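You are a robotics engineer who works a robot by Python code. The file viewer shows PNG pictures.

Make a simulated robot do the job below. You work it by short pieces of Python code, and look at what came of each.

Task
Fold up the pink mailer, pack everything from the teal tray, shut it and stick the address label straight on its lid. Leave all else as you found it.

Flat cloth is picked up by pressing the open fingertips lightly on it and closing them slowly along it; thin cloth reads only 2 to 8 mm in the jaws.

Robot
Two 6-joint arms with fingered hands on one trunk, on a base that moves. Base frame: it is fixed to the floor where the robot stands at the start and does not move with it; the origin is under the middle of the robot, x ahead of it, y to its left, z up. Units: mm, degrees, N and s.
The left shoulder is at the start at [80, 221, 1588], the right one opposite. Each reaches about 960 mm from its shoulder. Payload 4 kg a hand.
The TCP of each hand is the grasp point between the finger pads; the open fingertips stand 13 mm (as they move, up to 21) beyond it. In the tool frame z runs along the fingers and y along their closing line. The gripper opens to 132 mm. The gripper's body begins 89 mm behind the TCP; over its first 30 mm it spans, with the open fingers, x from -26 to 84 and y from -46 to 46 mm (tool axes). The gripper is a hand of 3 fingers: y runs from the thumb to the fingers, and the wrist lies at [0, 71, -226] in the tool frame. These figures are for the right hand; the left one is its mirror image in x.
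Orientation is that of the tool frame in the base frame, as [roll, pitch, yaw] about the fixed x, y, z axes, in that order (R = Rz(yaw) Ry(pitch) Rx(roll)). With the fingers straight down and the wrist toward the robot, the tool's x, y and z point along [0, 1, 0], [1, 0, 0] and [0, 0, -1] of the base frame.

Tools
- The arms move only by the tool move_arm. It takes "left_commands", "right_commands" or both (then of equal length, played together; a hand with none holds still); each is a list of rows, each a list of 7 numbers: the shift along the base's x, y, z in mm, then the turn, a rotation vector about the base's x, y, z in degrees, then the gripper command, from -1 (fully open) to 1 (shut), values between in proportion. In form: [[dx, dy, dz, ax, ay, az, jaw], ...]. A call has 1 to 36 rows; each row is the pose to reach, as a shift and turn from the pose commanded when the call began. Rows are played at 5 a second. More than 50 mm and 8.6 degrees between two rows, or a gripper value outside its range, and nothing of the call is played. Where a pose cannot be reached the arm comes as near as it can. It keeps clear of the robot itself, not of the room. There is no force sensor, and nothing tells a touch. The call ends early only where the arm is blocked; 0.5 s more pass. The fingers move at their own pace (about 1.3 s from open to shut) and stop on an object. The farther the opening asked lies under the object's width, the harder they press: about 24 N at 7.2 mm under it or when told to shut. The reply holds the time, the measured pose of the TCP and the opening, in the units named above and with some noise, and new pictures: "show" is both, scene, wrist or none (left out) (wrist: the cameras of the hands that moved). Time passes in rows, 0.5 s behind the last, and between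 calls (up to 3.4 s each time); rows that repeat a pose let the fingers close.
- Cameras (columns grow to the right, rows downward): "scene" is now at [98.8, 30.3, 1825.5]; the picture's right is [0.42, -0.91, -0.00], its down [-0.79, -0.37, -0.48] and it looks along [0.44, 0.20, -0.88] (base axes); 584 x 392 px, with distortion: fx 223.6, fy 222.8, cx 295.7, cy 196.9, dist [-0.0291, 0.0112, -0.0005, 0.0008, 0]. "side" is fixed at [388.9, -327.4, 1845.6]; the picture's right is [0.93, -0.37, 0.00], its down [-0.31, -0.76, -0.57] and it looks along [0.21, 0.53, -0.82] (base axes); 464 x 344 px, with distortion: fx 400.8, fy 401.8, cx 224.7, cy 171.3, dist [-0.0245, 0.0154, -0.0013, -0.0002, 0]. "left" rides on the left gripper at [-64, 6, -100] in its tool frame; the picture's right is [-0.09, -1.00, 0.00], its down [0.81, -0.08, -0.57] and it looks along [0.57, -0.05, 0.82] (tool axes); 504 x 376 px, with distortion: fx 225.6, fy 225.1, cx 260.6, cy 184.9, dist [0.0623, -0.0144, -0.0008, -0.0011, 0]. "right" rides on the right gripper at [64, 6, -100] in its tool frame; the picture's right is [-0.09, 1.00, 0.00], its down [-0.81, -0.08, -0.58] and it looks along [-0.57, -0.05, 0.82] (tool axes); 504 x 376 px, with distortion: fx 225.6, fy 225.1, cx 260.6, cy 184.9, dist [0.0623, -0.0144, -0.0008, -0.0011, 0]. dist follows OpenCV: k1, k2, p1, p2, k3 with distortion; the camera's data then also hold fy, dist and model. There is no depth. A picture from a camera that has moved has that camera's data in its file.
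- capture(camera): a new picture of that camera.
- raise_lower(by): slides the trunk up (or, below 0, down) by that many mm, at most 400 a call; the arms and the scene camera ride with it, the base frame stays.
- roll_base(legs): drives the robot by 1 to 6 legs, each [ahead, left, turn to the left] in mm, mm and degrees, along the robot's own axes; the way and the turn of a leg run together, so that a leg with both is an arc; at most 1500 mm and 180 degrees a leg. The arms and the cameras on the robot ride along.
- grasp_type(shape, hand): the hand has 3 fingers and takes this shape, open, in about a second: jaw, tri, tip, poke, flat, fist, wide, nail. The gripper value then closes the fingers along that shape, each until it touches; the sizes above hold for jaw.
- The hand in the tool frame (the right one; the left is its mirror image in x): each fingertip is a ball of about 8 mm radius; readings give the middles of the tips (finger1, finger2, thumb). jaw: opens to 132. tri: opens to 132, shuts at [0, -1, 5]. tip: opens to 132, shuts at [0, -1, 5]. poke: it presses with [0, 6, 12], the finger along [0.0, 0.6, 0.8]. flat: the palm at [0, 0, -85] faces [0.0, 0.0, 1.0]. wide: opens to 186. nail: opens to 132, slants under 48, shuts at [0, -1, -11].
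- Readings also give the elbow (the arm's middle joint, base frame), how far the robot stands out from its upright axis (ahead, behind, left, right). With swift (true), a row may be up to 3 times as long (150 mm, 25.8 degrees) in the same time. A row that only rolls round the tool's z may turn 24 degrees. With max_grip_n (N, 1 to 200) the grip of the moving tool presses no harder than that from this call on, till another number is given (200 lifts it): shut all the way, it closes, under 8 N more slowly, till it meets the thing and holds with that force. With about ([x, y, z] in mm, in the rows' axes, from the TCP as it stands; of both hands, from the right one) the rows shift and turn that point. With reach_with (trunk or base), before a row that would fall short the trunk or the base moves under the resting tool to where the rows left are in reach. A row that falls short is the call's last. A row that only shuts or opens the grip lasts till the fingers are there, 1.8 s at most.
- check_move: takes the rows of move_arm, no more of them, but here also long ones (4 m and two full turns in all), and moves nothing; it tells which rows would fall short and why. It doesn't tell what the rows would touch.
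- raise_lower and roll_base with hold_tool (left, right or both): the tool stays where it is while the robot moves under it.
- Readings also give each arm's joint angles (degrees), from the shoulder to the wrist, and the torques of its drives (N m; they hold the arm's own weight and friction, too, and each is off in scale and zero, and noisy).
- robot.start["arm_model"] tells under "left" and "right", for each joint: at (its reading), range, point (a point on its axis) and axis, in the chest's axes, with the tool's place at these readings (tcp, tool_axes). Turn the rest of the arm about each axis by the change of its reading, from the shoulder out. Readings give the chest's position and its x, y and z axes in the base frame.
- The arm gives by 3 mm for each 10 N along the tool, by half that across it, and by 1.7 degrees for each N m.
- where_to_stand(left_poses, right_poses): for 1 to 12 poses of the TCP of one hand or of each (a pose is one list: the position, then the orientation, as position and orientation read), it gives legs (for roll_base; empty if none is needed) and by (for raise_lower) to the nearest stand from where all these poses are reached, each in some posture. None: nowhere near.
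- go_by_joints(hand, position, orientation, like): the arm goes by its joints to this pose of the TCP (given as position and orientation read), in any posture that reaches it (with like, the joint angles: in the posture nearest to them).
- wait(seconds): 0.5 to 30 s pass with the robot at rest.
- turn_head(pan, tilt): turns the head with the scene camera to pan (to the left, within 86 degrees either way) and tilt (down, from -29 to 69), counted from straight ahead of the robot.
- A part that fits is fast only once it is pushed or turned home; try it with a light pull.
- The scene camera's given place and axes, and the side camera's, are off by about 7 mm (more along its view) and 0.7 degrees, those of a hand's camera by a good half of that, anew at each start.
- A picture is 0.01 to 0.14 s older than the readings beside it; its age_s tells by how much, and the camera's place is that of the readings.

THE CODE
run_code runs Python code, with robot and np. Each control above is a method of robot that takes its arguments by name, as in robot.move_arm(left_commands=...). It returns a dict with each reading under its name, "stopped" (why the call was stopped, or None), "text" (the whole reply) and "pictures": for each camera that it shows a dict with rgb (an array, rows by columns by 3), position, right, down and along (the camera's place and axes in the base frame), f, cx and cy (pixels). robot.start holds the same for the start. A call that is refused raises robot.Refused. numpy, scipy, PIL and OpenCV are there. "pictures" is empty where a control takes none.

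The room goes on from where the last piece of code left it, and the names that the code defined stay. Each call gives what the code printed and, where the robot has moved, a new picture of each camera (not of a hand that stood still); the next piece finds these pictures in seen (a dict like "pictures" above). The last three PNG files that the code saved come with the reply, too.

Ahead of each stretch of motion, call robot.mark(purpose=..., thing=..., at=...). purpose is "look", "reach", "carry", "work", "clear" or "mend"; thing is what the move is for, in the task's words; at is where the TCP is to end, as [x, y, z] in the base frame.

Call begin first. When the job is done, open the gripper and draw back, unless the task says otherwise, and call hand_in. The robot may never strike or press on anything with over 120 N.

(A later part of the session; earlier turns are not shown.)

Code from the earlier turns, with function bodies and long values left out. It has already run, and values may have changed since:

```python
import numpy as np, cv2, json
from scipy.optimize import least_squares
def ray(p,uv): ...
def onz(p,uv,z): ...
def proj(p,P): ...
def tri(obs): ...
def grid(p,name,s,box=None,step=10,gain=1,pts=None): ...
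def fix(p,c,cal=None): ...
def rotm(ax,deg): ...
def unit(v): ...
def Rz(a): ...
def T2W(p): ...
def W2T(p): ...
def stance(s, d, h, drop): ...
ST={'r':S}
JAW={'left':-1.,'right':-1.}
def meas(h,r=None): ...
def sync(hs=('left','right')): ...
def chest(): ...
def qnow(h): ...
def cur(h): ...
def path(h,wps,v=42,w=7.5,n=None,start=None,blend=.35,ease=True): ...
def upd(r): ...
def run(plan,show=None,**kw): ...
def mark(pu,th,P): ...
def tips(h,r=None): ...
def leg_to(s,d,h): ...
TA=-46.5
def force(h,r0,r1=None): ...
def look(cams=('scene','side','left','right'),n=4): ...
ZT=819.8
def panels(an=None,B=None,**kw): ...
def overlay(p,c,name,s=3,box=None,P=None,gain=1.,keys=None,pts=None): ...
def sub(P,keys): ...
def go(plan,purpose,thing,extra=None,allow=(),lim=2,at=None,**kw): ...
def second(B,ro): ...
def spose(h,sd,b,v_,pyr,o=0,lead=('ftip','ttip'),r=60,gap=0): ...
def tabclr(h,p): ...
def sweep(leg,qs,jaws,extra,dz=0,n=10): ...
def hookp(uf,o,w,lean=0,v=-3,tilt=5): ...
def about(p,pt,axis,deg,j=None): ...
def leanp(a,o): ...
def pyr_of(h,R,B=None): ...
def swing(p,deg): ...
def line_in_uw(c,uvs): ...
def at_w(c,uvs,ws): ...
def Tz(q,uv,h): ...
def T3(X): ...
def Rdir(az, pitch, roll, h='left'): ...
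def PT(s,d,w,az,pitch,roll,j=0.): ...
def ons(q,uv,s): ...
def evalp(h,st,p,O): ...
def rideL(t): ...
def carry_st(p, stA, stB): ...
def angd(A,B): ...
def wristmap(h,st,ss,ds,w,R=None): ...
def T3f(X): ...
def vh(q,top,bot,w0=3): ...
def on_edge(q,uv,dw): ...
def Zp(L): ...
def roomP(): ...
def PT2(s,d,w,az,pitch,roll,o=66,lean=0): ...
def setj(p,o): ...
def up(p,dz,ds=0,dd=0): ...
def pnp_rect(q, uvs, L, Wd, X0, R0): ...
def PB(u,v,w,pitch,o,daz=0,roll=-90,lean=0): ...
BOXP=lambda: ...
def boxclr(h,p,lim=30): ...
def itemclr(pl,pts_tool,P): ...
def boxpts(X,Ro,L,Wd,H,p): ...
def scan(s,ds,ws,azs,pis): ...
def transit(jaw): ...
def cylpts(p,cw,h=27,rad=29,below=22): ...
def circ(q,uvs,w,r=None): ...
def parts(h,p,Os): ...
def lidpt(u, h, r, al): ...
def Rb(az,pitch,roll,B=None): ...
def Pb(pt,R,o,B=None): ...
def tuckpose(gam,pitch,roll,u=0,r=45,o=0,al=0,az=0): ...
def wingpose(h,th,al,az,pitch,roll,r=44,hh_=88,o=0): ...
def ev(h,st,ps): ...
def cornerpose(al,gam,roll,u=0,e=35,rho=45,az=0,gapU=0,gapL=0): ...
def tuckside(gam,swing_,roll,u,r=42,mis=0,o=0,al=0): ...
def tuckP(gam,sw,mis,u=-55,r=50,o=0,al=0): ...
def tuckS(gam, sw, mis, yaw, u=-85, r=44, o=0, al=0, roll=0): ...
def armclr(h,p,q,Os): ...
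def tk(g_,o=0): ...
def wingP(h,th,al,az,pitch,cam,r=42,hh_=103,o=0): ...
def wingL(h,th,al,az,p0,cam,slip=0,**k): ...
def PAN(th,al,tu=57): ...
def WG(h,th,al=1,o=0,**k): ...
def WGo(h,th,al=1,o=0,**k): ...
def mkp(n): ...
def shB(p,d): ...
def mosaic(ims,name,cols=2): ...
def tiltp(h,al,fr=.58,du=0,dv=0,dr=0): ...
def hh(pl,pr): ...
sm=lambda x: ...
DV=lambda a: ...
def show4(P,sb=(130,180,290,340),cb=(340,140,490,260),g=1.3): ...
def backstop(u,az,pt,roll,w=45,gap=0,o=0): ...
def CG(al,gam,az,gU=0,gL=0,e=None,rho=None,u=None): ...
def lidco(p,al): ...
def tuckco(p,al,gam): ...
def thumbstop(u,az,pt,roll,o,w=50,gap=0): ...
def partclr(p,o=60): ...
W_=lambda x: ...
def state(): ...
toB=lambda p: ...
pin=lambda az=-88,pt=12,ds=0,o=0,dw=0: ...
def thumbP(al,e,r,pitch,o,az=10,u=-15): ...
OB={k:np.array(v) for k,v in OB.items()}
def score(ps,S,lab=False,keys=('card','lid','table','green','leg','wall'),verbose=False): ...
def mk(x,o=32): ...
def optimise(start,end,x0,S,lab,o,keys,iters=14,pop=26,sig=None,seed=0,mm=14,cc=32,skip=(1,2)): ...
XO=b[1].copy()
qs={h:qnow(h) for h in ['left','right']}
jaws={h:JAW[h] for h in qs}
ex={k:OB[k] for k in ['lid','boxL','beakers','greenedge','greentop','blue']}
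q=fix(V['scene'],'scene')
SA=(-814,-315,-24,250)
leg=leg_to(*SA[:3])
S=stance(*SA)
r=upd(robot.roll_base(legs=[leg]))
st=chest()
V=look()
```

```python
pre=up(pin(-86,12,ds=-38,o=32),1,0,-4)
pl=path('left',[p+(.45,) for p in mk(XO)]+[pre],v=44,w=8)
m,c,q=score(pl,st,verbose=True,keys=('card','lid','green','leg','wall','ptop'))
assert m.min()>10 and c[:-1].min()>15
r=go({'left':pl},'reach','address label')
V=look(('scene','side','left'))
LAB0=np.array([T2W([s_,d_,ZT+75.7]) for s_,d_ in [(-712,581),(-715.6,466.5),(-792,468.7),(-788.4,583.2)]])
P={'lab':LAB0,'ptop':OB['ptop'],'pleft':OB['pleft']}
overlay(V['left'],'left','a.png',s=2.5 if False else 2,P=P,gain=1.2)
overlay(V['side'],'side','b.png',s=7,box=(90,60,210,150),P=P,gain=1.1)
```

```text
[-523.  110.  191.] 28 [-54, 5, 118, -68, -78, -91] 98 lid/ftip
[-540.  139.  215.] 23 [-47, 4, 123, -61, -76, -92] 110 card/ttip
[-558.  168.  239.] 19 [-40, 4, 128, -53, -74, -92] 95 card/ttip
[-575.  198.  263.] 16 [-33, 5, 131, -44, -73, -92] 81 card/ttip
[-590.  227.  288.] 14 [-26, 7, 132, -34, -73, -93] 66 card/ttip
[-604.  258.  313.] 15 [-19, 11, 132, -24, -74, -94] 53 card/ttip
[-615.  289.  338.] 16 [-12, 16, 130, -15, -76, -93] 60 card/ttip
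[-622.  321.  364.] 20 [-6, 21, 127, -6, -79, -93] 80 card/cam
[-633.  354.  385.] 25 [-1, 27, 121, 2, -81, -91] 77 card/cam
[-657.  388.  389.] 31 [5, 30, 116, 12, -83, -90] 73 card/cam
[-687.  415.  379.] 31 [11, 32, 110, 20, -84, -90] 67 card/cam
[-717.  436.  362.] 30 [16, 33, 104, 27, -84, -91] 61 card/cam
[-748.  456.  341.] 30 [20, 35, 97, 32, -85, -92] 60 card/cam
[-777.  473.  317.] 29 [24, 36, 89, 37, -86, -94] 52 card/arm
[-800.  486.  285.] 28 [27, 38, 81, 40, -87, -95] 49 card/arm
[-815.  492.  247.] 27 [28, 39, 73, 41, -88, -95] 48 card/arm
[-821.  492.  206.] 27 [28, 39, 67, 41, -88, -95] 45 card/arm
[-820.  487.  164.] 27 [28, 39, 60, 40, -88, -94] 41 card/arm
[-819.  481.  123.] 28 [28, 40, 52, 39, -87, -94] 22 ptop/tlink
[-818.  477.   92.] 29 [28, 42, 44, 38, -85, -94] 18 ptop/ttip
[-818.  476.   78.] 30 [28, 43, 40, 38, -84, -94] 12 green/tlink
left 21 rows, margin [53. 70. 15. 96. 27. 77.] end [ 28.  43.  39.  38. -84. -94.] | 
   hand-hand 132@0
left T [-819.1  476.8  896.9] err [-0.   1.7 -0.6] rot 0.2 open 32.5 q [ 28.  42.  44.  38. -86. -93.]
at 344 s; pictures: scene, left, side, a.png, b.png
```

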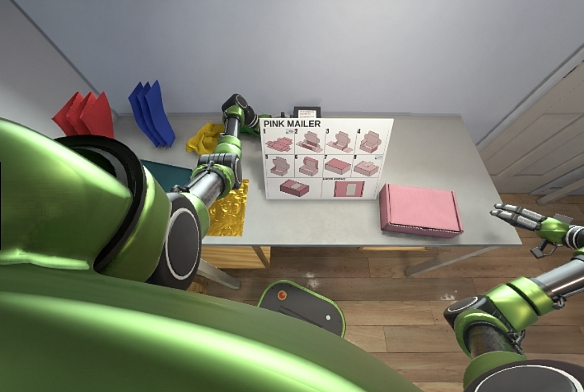

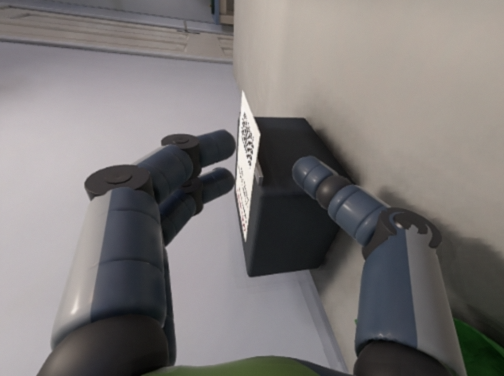

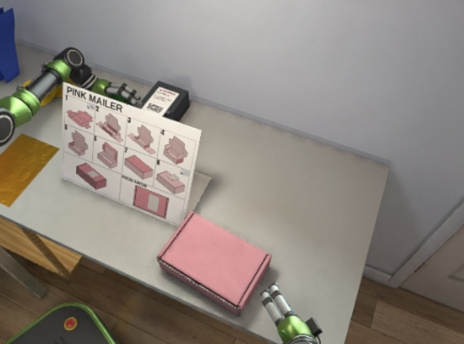

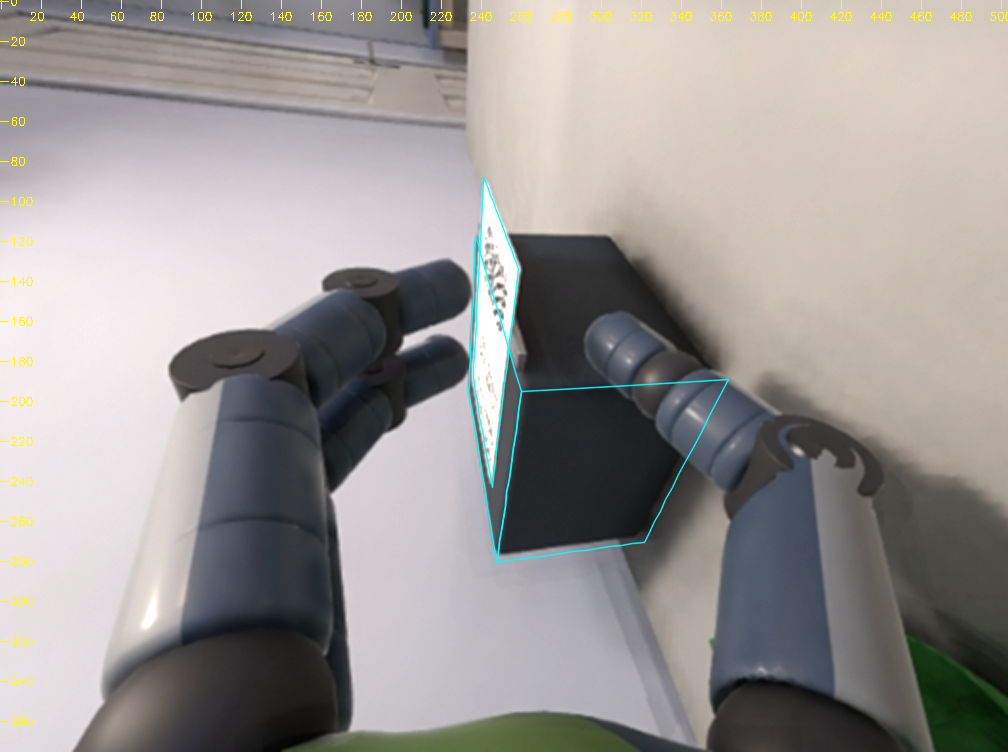

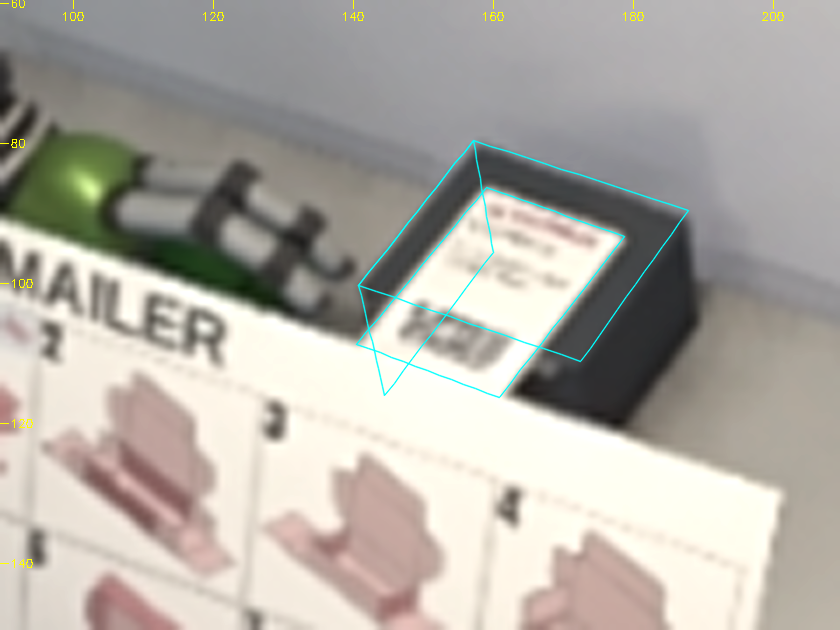

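```python
q=fix(V['left'],'left')
print('tips',[ (W2T(t)-[0,0,ZT]).round(1).tolist() for t in tips('left')], proj(q,tips('left')).round(1).tolist())
grid(V['left'],'g1.png',7,(200,75,340,260),10,1.5)
print('cam',W2T(q['position'])-[0,0,ZT])
```

```text
tips [[-807.9, 465.9, 99.2], [-810.3, 488.7, 99.7], [-819.9, 476.6, 51.6]] [[221.4, 143.1], [220.9, 180.2], [309.0, 170.3]]
cam [-913.8  405.8  106.6]
at 344 s; pictures: g1.png
```

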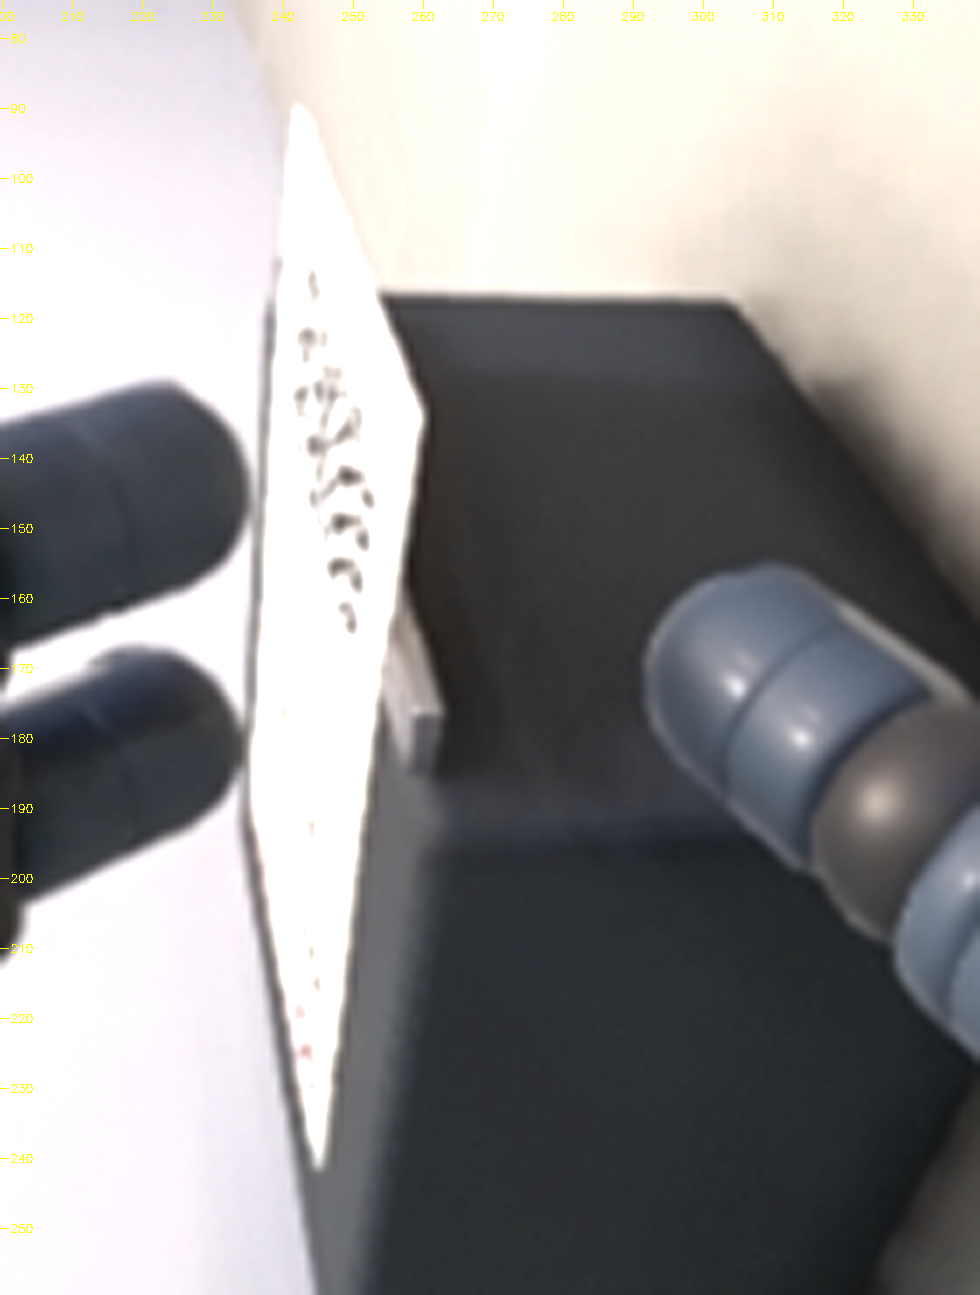

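```python
LC=np.array([[38,57],[38,-57],[-38,-57],[-38,57.]])   # BR, FR, FL, BL
def labP(x):
    R=Rz(TA+x[3])@rotm([1,0,0],x[4])@rotm([0,1,0],x[5]); return T2W([x[0],x[1],ZT+x[2]])+np.c_[LC,np.zeros(4)]@R.T
def fitlab(obs,x0,free=(0,1,2,3),V_=None):
    V_=V_ or V; Q={c:fix(V_[c],c) for c in V_}; x0=np.array(x0,float); free=list(free)
    def res(y):
        x=x0.copy(); x[free]=y; P=labP(x); r=[]
        for c,i,uv in obs:
            v=ray(Q[c],uv)[0]; o=Q[c]['position']
            if isinstance(i,tuple):
                a,b=P[i[0]],P[i[1]]; n=unit(np.cross(b-a,v)); r.append((a-o)@n/(.5+np.linalg.norm(a-o)/400))
            else: d=P[i]-o; r+=list((d-v*(d@v))/(.5+np.linalg.norm(d)/400))
        return np.array(r)
    o=least_squares(res,x0[free]); x=x0.copy(); x[free]=o.x; sd=np.sqrt(np.diag(np.linalg.inv(o.jac.T@o.jac)))
    print(x.round(1),sd.round(1),'rms %.2f'%np.sqrt(np.mean(o.fun**2))); return x
obsL=[('left',1,(242,89)),('left',2,(260.5,133.5)),('left',3,(245.3,241.5)),('left',0,(235.3,189))]
xl=fitlab(obsL,[-752,525,75.7,-1.7,0,0]); xl2=fitlab(obsL+[('side',0,(178.3,93.2)),('side',3,(159.3,86.3))],[-752,525,75.7,-1.7,0,0])
print([(W2T(p)-[0,0,ZT]).round(1).tolist() for p in labP(xl)],[(W2T(p)-[0,0,ZT]).round(1).tolist() for p in labP(xl2)])
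for s_ in (-790,-795,-800):
    out=[]
    for uv in [(258.5,176),(258,185),(262.7,176),(261.5,195)]:
        v=ray(q,uv)[0]; o=W2T(q['position']); vt=v@Rz(TA); t=(s_-o[0])/vt[0]; out.append((o+t*vt-[0,0,ZT]).round(1).tolist())
    print(out)
```

```text
[-750.8  525.4   75.2   -1.4    0.     0. ] [1.9 1.3 0.6 0.6] rms 0.54
[-751.2  525.1   75.3   -1.5    0.     0. ] [1.6 1.1 0.6 0.6] rms 0.46
[[-711.4, 581.4, 75.2], [-714.2, 467.4, 75.2], [-790.2, 469.3, 75.2], [-787.3, 583.3, 75.2]] [[-711.7, 581.1, 75.3], [-714.6, 467.2, 75.3], [-790.6, 469.1, 75.3], [-787.7, 583.1, 75.3]]
[[-790.0, 502.6, 72.0], [-790.0, 511.0, 71.5], [-790.0, 502.8, 68.9], [-790.0, 521.3, 67.7]]
[[-795.0, 498.7, 73.4], [-795.0, 506.8, 72.9], [-795.0, 498.9, 70.4], [-795.0, 516.6, 69.3]]
[[-800.0, 494.8, 74.8], [-800.0, 502.5, 74.3], [-800.0, 494.9, 71.9], [-800.0, 512.0, 70.8]]
at 344 s; pictures: none, as the robot has not moved
```

```python
gp=PT2(-772.5,483.0,75.6,-87,6,0,26)
pl=path('left',[gp],v=14,w=4)
OB['pfront']=np.array([T2W(np.array(p)+[0,0,ZT]) for p in [(-811,502,0),(-693,502,0),(-693,502,75),(-811,502,75)]])
OB['bar']=np.array([T2W(np.array(p)+[0,0,ZT]) for p in [(-800,495,71),(-703,493,71),(-703,493,74.5),(-800,495,74.5)]])
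OB['lab']=labP(xl2)
for keys in [('card',),('green','table'),('pfront','pleft'),('bar',),('lab',)]:
    m,c,q_=score(pl+[setj(gp,0)],st,keys=keys); print(keys,c.round(),m.round())
r=go({'left':pl},'reach','address label')
print('tips',[ (W2T(t)-[0,0,ZT]).round(1).tolist() for t in tips('left')])
V=look(('side','left'))
overlay(V['left'],'left','a.png',s=4,box=(140,40,400,300),P={'lab':labP(xl2)},gain=1.2)
```

```text
('card',) [35. 29. 23. 18. 16. 16.] [ 32.  32.  27.  22. -40. -40.]
('green', 'table') [13. 16. 12. 10.  9.  9.] [ 32.  32.  27.  22. -40. -40.]
('pfront', 'pleft') [17. 15. 13. 12. 11.  3.] [ 32.  32.  27.  22. -40. -40.]
('bar',) [18. 16. 14. 13. 12.  1.] [ 32.  32.  27.  22. -40. -40.]
('lab',) [19. 16. 13. 13. 13. -0.] [ 32.  32.  27.  22. -40. -40.]
left 5 rows, margin [ 80.  74.  21. 118.  31.  72.] end [  25.   50.   23.   46.  -77. -100.] | 
   hand-hand 402@0
left T [-777.6  483.7  896.1] err [0.6 0.8 0.2] rot 0.1 open 26.3 q [ 25.  47.  29.  45. -79. -98.]
tips [[-769.6, 472.4, 95.9], [-769.3, 496.1, 95.9], [-776.2, 483.8, 54.1]]
at 346 s; pictures: scene, left, side, a.png
```

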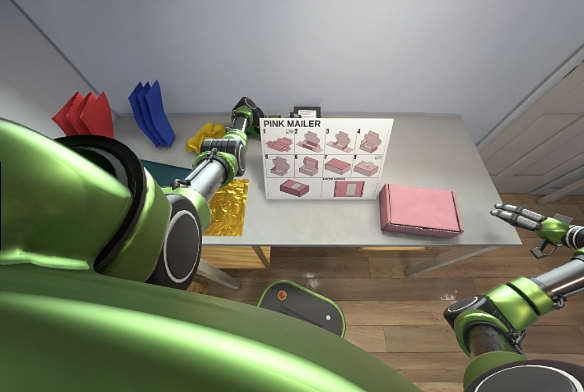

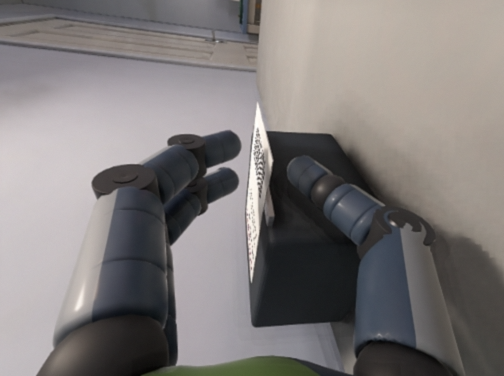

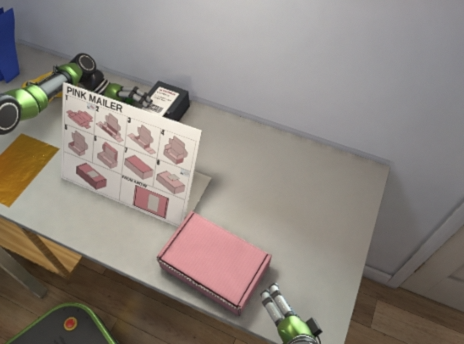

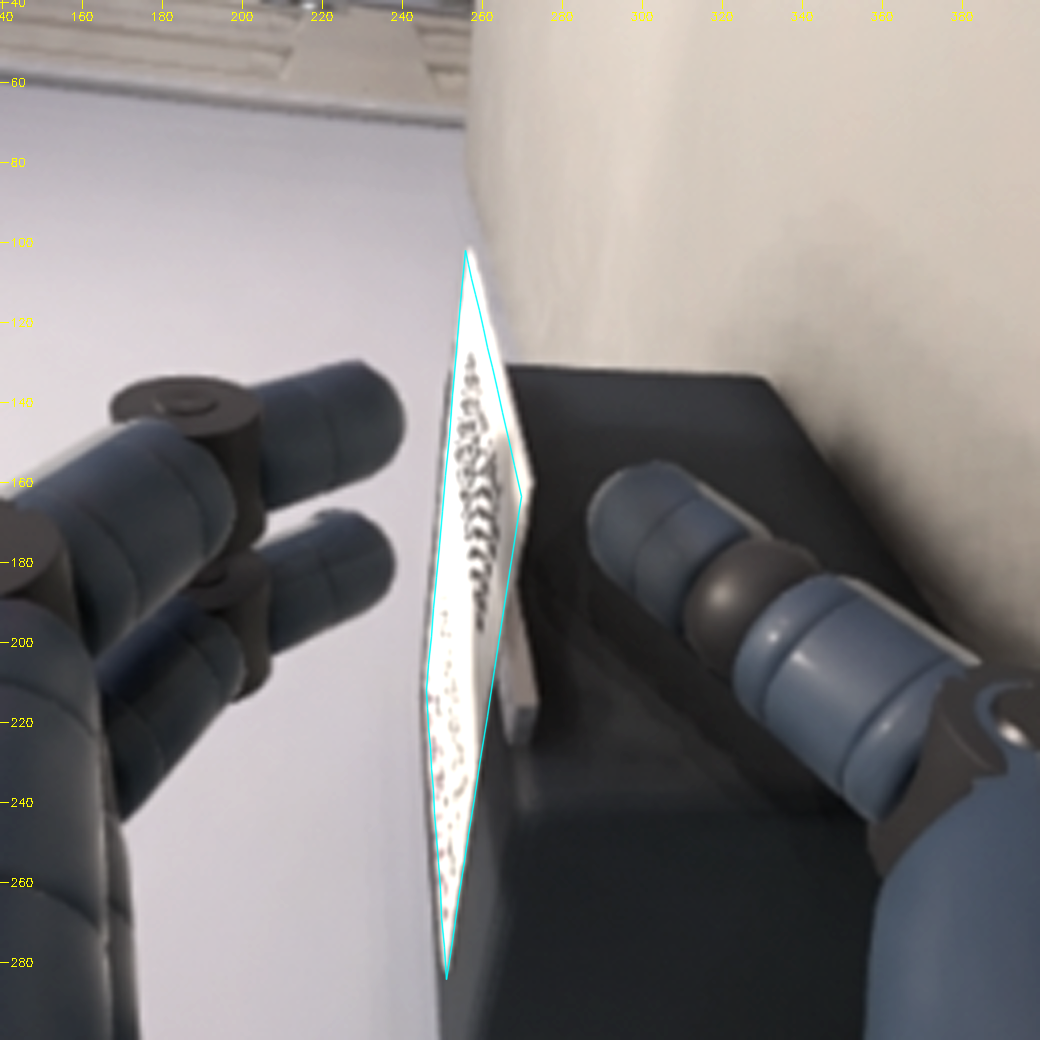

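```python
gp=up(cur('left'),-0.3)
r0=ST['r']; mark('reach','address label',gp[0])
r=run({'left':[setj(gp,12),(gp[0],gp[1],1.0)]},max_grip_n=20)
print('tips',[ (W2T(t)-[0,0,ZT]).round(1).tolist() for t in tips('left')],r['left_fingertips'],force('left',r0)[0].round(1))
V=look(('side','left'))
overlay(V['left'],'left','a.png',s=4,box=(140,40,400,300),P={'lab':labP(xl2)},gain=1.2)
overlay(V['side'],'side','b.png',s=7,box=(90,60,210,150),P={'lab':labP(xl2)},gain=1.1)
```

```text
left T [-776.7  484.8  895.4] err [ 2.   0.9 -0.2] rot 0.2 open 0.1 q [ 25.  47.  29.  45. -79. -99.]
tips [[-771.1, 473.4, 80.4], [-771.6, 496.6, 81.9], [-773.6, 484.9, 70.0]] [[-11.7, 5.3, 4.4], [11.5, 6.9, 5.0], [-0.1, -5.2, 3.7]] [-0.9  0.5 -2.1]
at 348 s; pictures: scene, left, side, a.png, b.png
```

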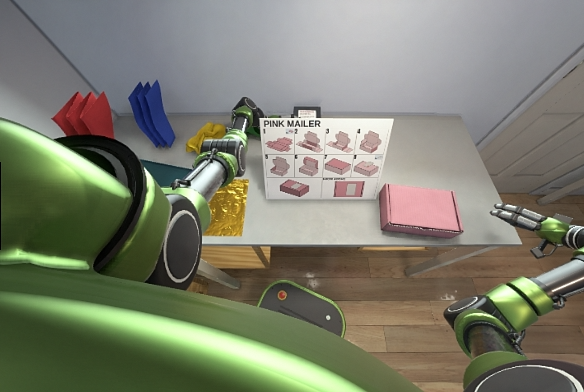

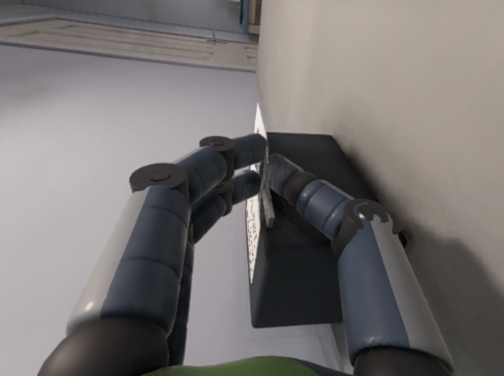

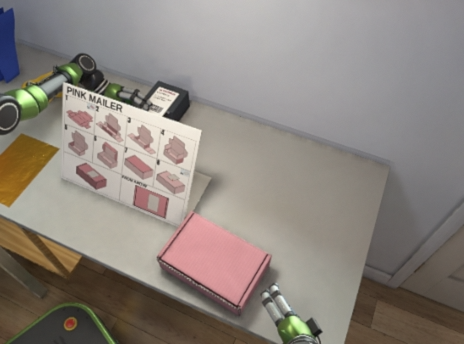

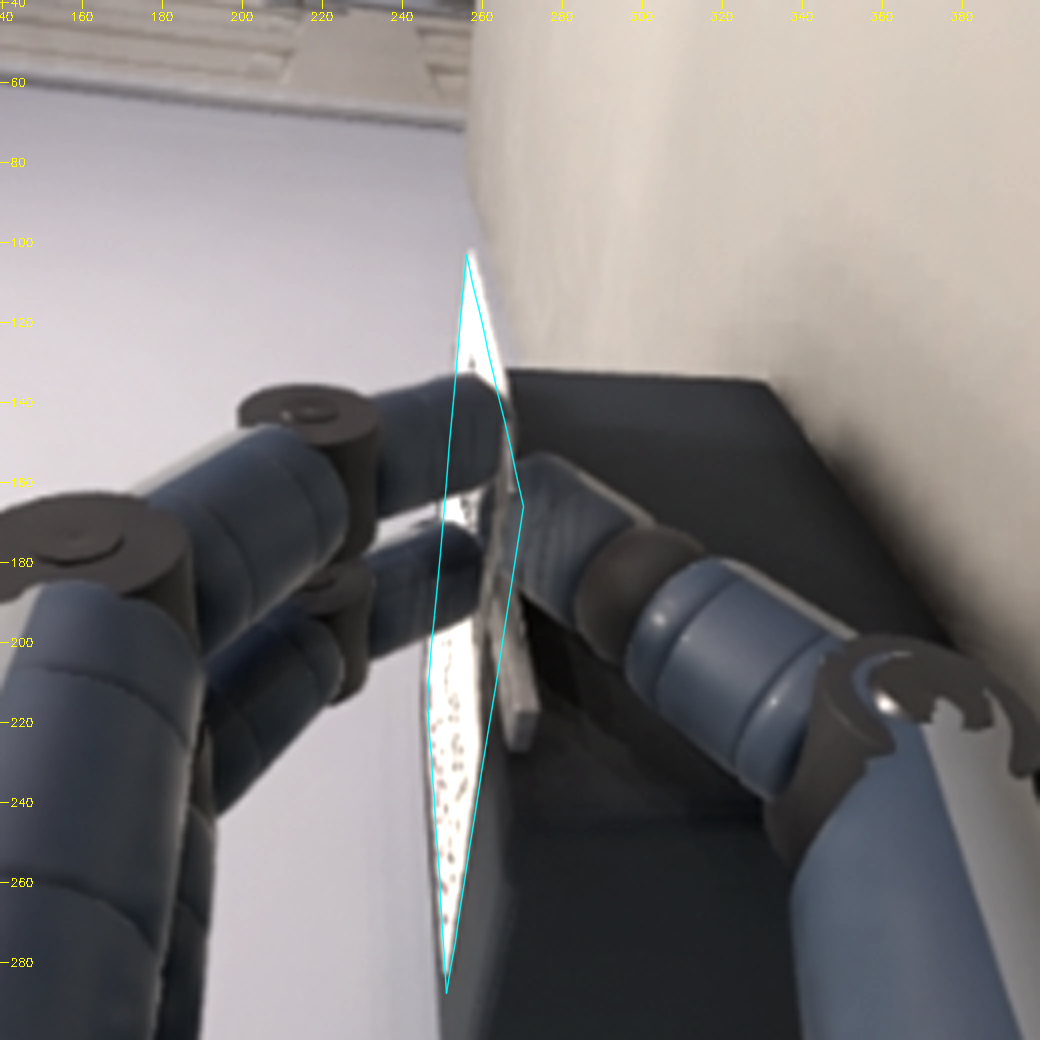

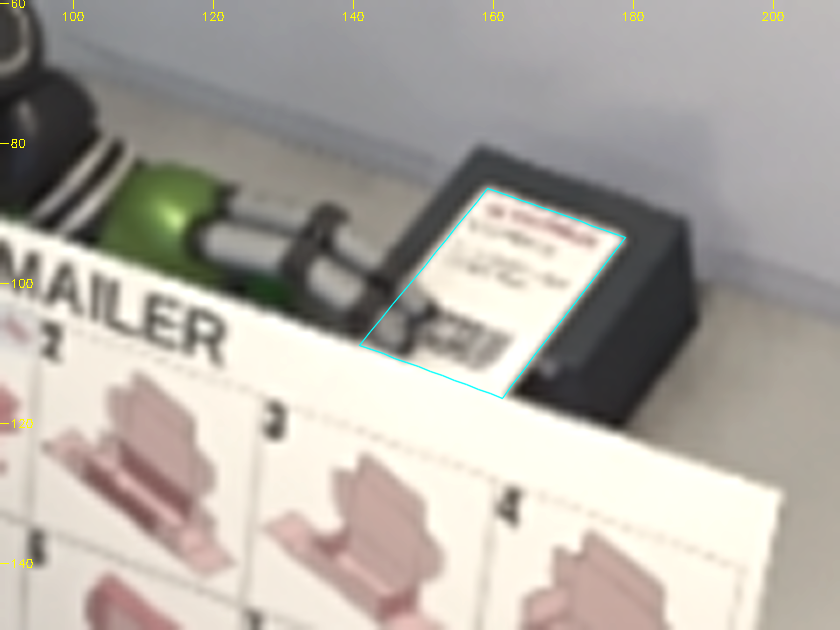

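```python
g1=cur('left'); r0=ST['r']
pl=[up(g1,dz,0,dd) for dz,dd in [(1.5,-2),(4,-6),(8,-11),(14,-17),(22,-22),(30,-26),(35,-28)]]
r=go({'left':pl},'carry','address label')
print('tips',[ (W2T(t)-[0,0,ZT]).round(1).tolist() for t in tips('left')],r['left_fingertips'],force('left',r0)[0].round(1))
V=look(('scene','side','left'))
xe=xl2+np.array([0,-28,35,0,0,0])
overlay(V['left'],'left','a.png',s=3,box=(110,20,440,350),P={'lab':labP(xe)},gain=1.2)
overlay(V['side'],'side','b.png',s=7,box=(90,60,210,150),P={'lab':labP(xe)},gain=1.1)
```

```text
left 7 rows, margin [ 82.  76.  25. 119.  26.  73.] end [ 25.  37.  53.  44. -89. -89.] | 
   hand-hand 395@6
left T [-777.1  454.3  930.6] err [-0.1 -0.6 -0. ] rot 0.2 open 0.1 q [ 25.  36.  55.  44. -89. -88.]
tips [[-770.9, 443.0, 115.4], [-772.0, 466.5, 116.3], [-775.0, 454.4, 103.9]] [[-11.6, 5.2, 5.0], [11.9, 6.1, 5.2], [0.0, -6.6, 2.8]] [ 0.1 -1.8  1.4]
at 351 s; pictures: scene, left, side, a.png, b.png
```

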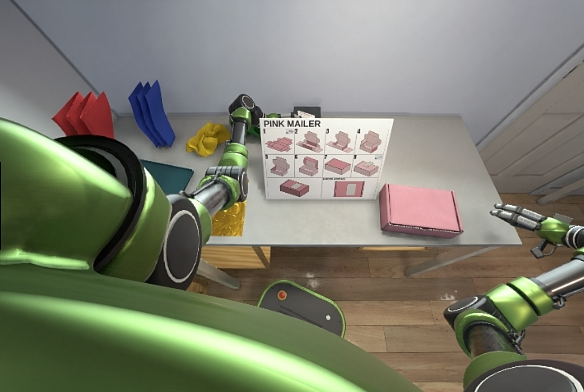

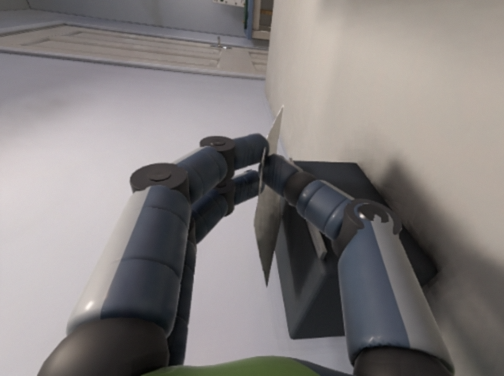

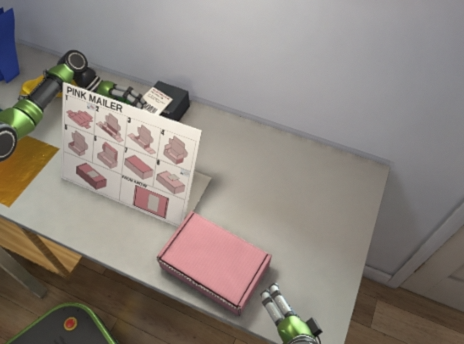

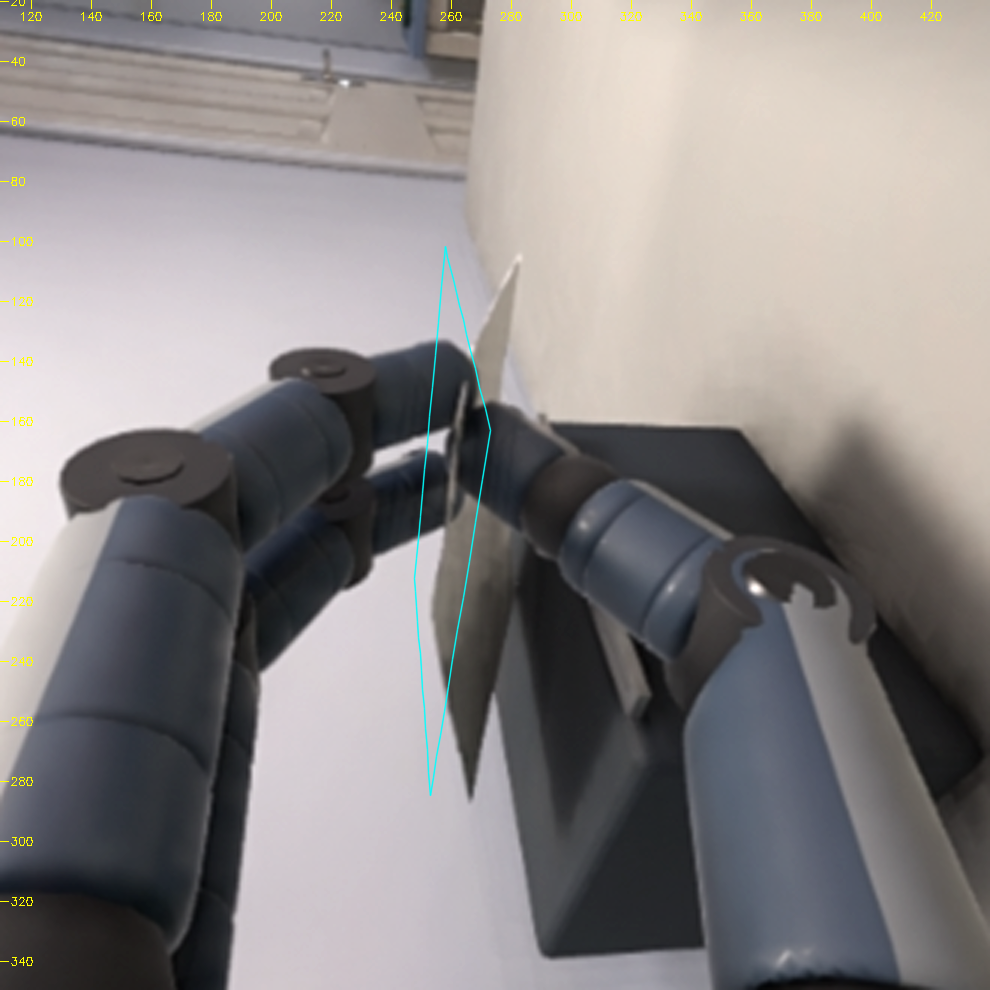

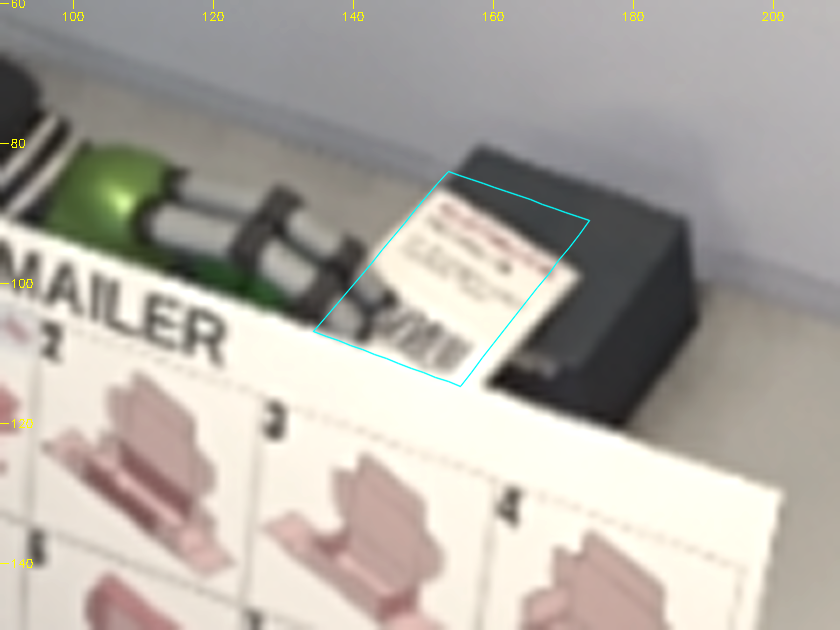

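```python
grid(V['left'],'g1.png',5,(220,90,330,300),10,2.0)
grid(V['side'],'g2.png',16,(130,75,185,122),5,1.0)
ql=fix(V['left'],'left'); qs_=fix(V['side'],'side')
Pm,Rm=meas('left')
for nm_,a,b in [('BL',(266.5,286),(152.5,86.5)),('BR',(282,215),(172.5,98.5))]:
    X=tri([(ql,a),(qs_,b)]); X=X[0] if isinstance(X,tuple) else X
    print(nm_,(W2T(X)-[0,0,ZT]).round(1),((X-Pm)@Rm).round(1),proj(ql,X[None]).round(1),proj(qs_,X[None]).round(1))
```

```text
BL [-791.1  551.6  100.6] [ 97.9 -11.   -7.4] [[266.4 286.1]] [[152.5  86.5]]
BR [-718.9  550.5   75.9] [ 92.8 -27.9  66.8] [[281.7 215.3]] [[172.5  98.6]]
at 351 s; pictures: g1.png, g2.png
```

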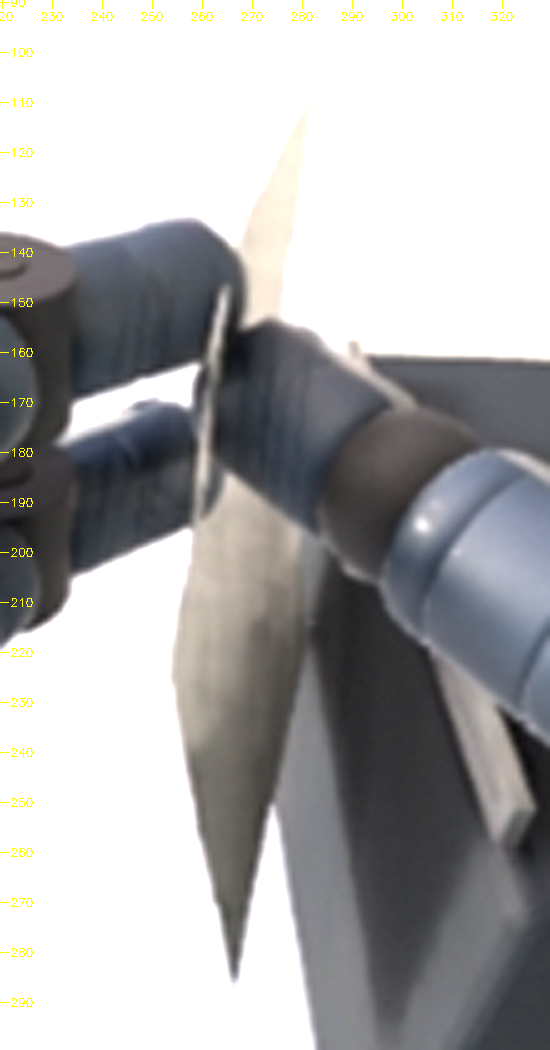

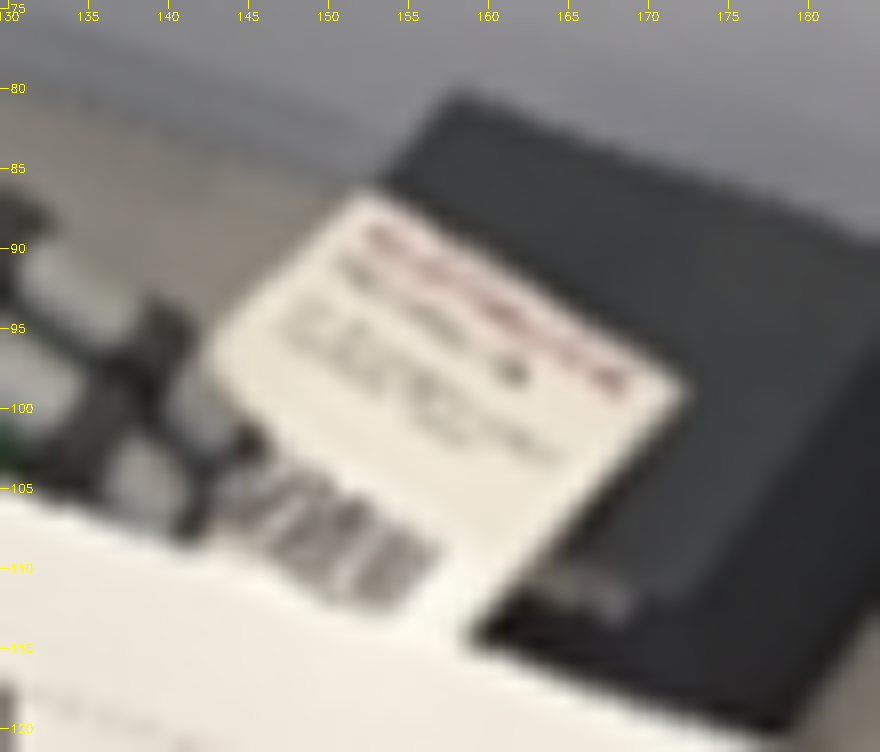

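```python
p1=PT2(-806,484,235,-84,3,8,0); p1=(p1[0],p1[1],1.0)
pl=path('left',[p1],v=24,w=5)
m,c,q_=score(pl,st,keys=('card',)); print(m.round(),c.round())
r=go({'left':pl},'carry','address label')
print('tips',[ (W2T(t)-[0,0,ZT]).round(1).tolist() for t in tips('left')],r['left_fingertips'])
V=look(('scene','side','left'))
grid(V['left'],'g1.png',3,(170,60,440,376),20,1.3)
grid(V['side'],'g2.png',9,(70,30,190,125),10,1.0)
grid(V['scene'],'g3.png',10,(240,60,340,130),10,1.0)
```

```text
[26. 25. 24. 23. 22. 21. 20. 20.] [18. 22. 26. 31. 36. 41. 45. 47.]
left 8 rows, margin [ 79.  84.  52. 117.  20.  84.] end [ 28.  40.  67.  47. -95. -83.] | 
   hand-hand 395@0
left T [-812.   486.5 1056.4] err [1.5 2.8 1.3] rot 0.1 open 0.1 q [ 29.  40.  68.  47. -96. -82.]
tips [[-805.5, 474.9, 239.9], [-807.6, 498.0, 244.0], [-809.6, 487.7, 229.9]] [[-11.6, 5.2, 5.0], [11.9, 6.1, 5.2], [0.0, -6.6, 2.8]]
at 353 s; pictures: scene, left, side, g1.png, g2.png, g3.png
```

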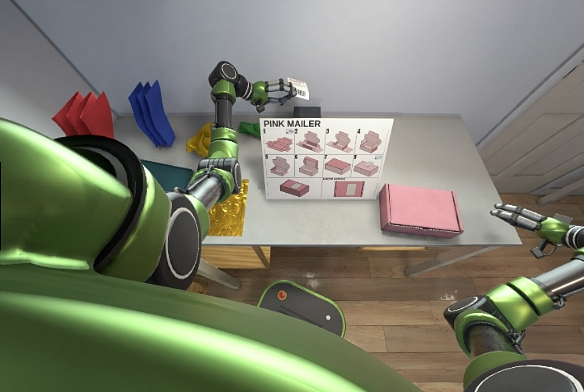

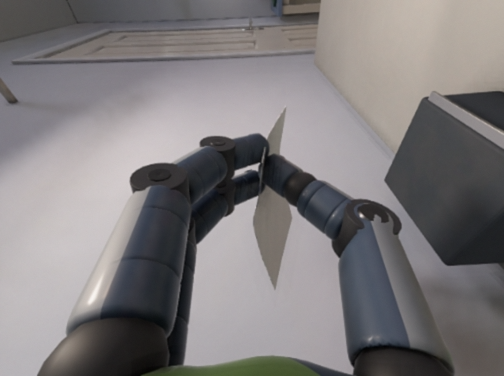

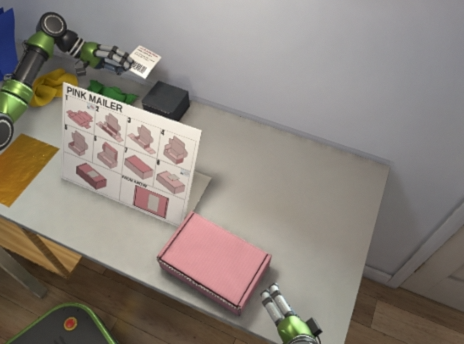

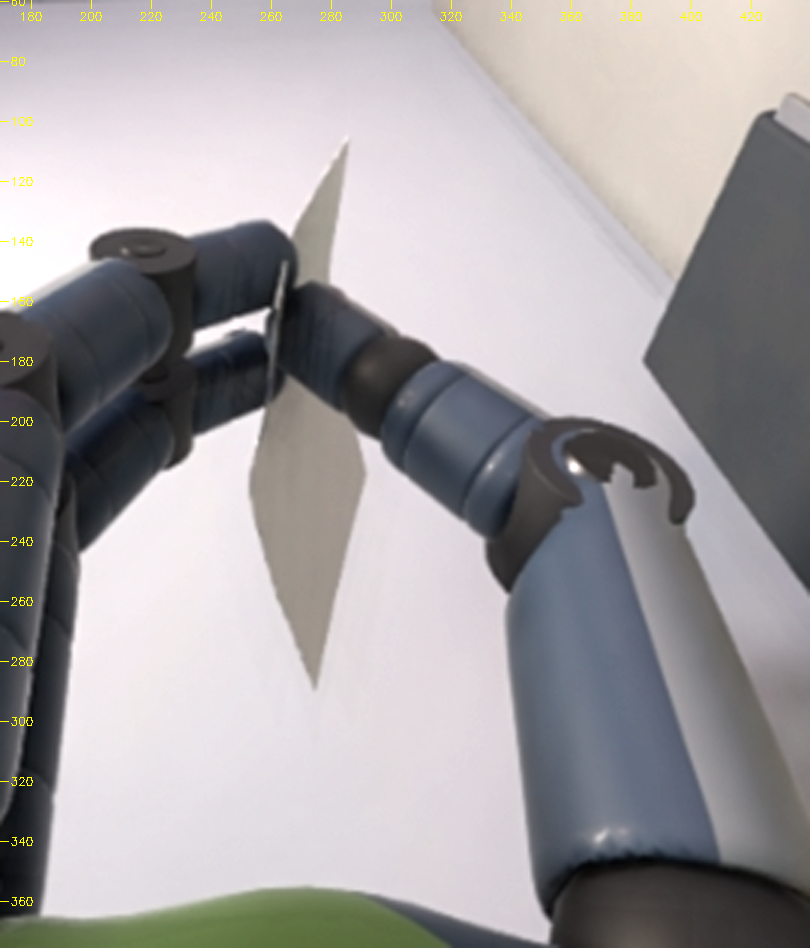

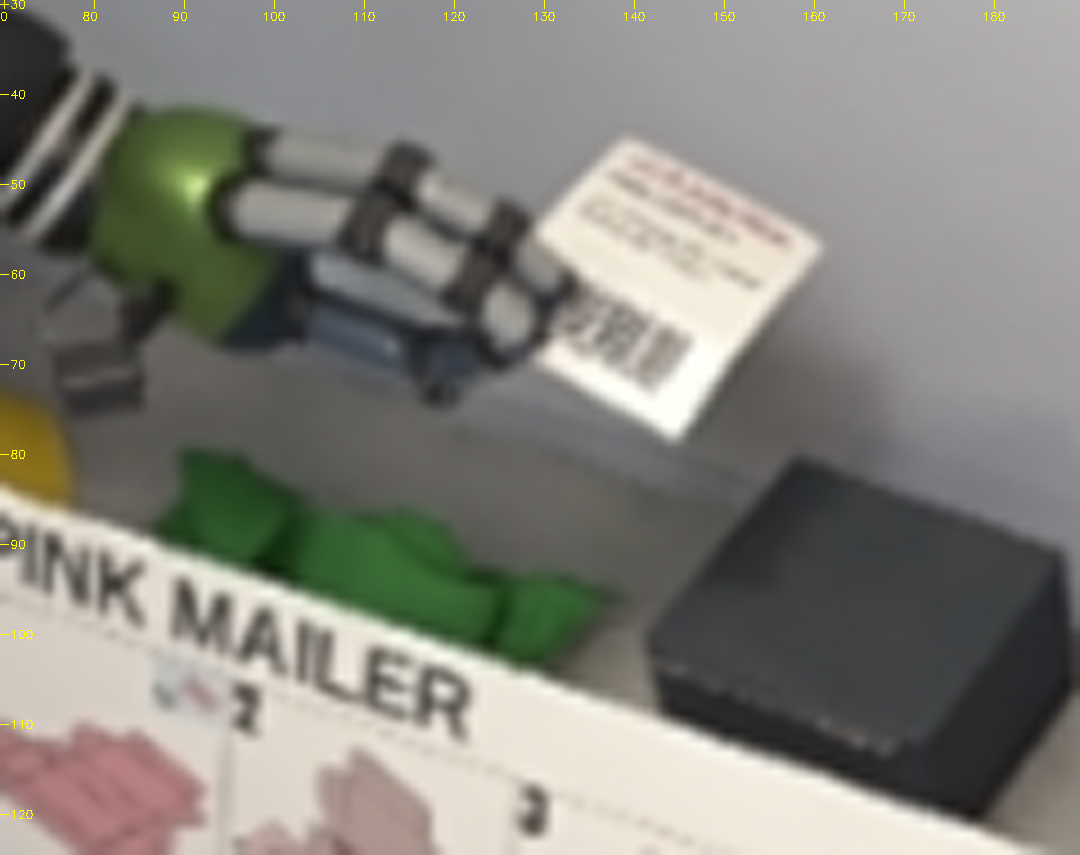

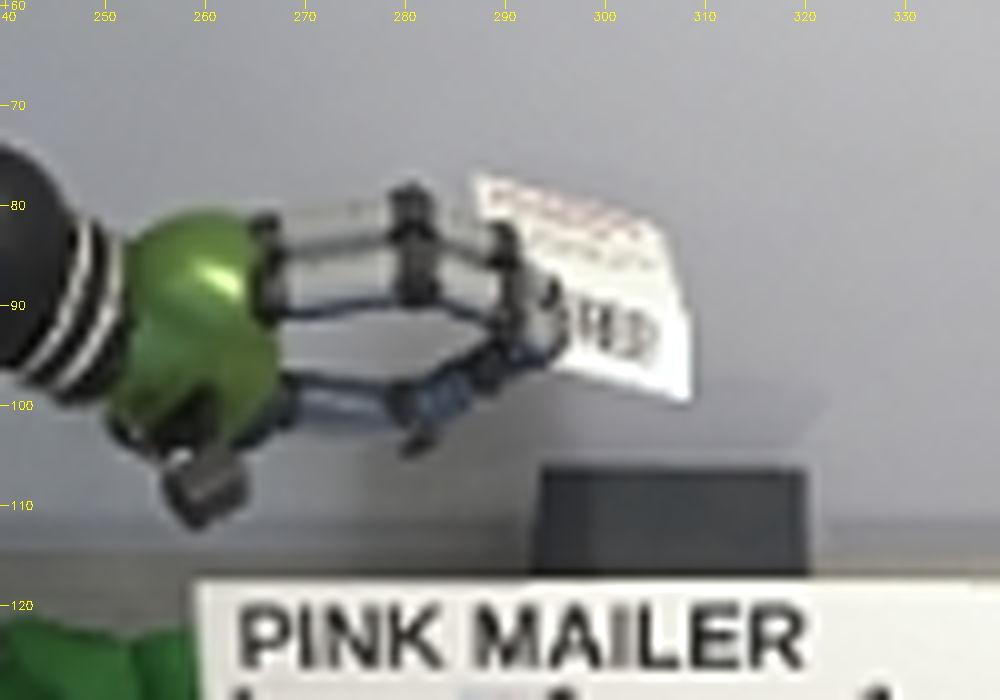

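```python
Q={c:fix(V[c],c) for c in V}; Pm,Rm=meas('left'); LT={}
for nm_,ob in [('BL',[('left',(274.5,289.5)),('side',(139.3,44.5)),('scene',(286.8,76.8))]),('BR',[('left',(292,217)),('side',(161,56.7)),('scene',(305.5,82.3))]),('FR',[('left',(286,105.5)),('side',(145,78.8)),('scene',(308.7,99.8))])]:
    X=tri([(Q[c],uv) for c,uv in ob]); X=X[0] if isinstance(X,tuple) else X; LT[nm_]=(X-Pm)@Rm
    print(nm_,(W2T(X)-[0,0,ZT]).round(1),LT[nm_].round(1),[(proj(Q[c],X[None])[0]-uv).round(1).tolist() for c,uv in ob])
print(np.linalg.norm(LT['BL']-LT['BR']),np.linalg.norm(LT['FR']-LT['BR']))
v=ray(Q['left'],(264.5,147))[0]; o=(Q['left']['position']-Pm)@Rm; vt=v@Rm
for t in (95,100,105,110): print(t,(o+t*vt).round(1),np.linalg.norm(o+t*vt-LT['FR']).round(1),np.linalg.norm(o+t*vt-LT['BL']).round(1))
```

```text
BL [-833.   580.8  231.8] [ 94.3 -18.5 -10.8] [[-0.7, 1.6], [-0.0, 0.2], [0.2, 0.0]]
BR [-761.6  583.9  206.8] [ 87.  -39.   61.7] [[-0.5, 0.4], [0.1, 0.2], [-0.0, 0.0]]
FR [-752.1  473.2  214. ] [-22.1 -16.6  59.2] [[1.6, -1.5], [-0.0, -0.3], [0.0, -0.2]]
75.70120847074324 111.41133403897959
95 [-24.8   1.2 -17.4] 78.7 120.9
100 [-22.6   0.9 -12.9] 74.2 118.5
105 [-20.4   0.6  -8.4] 69.8 116.4
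110 [-18.3   0.3  -3.9] 65.5 114.4
at 353 s; pictures: none, as the robot has not moved
```

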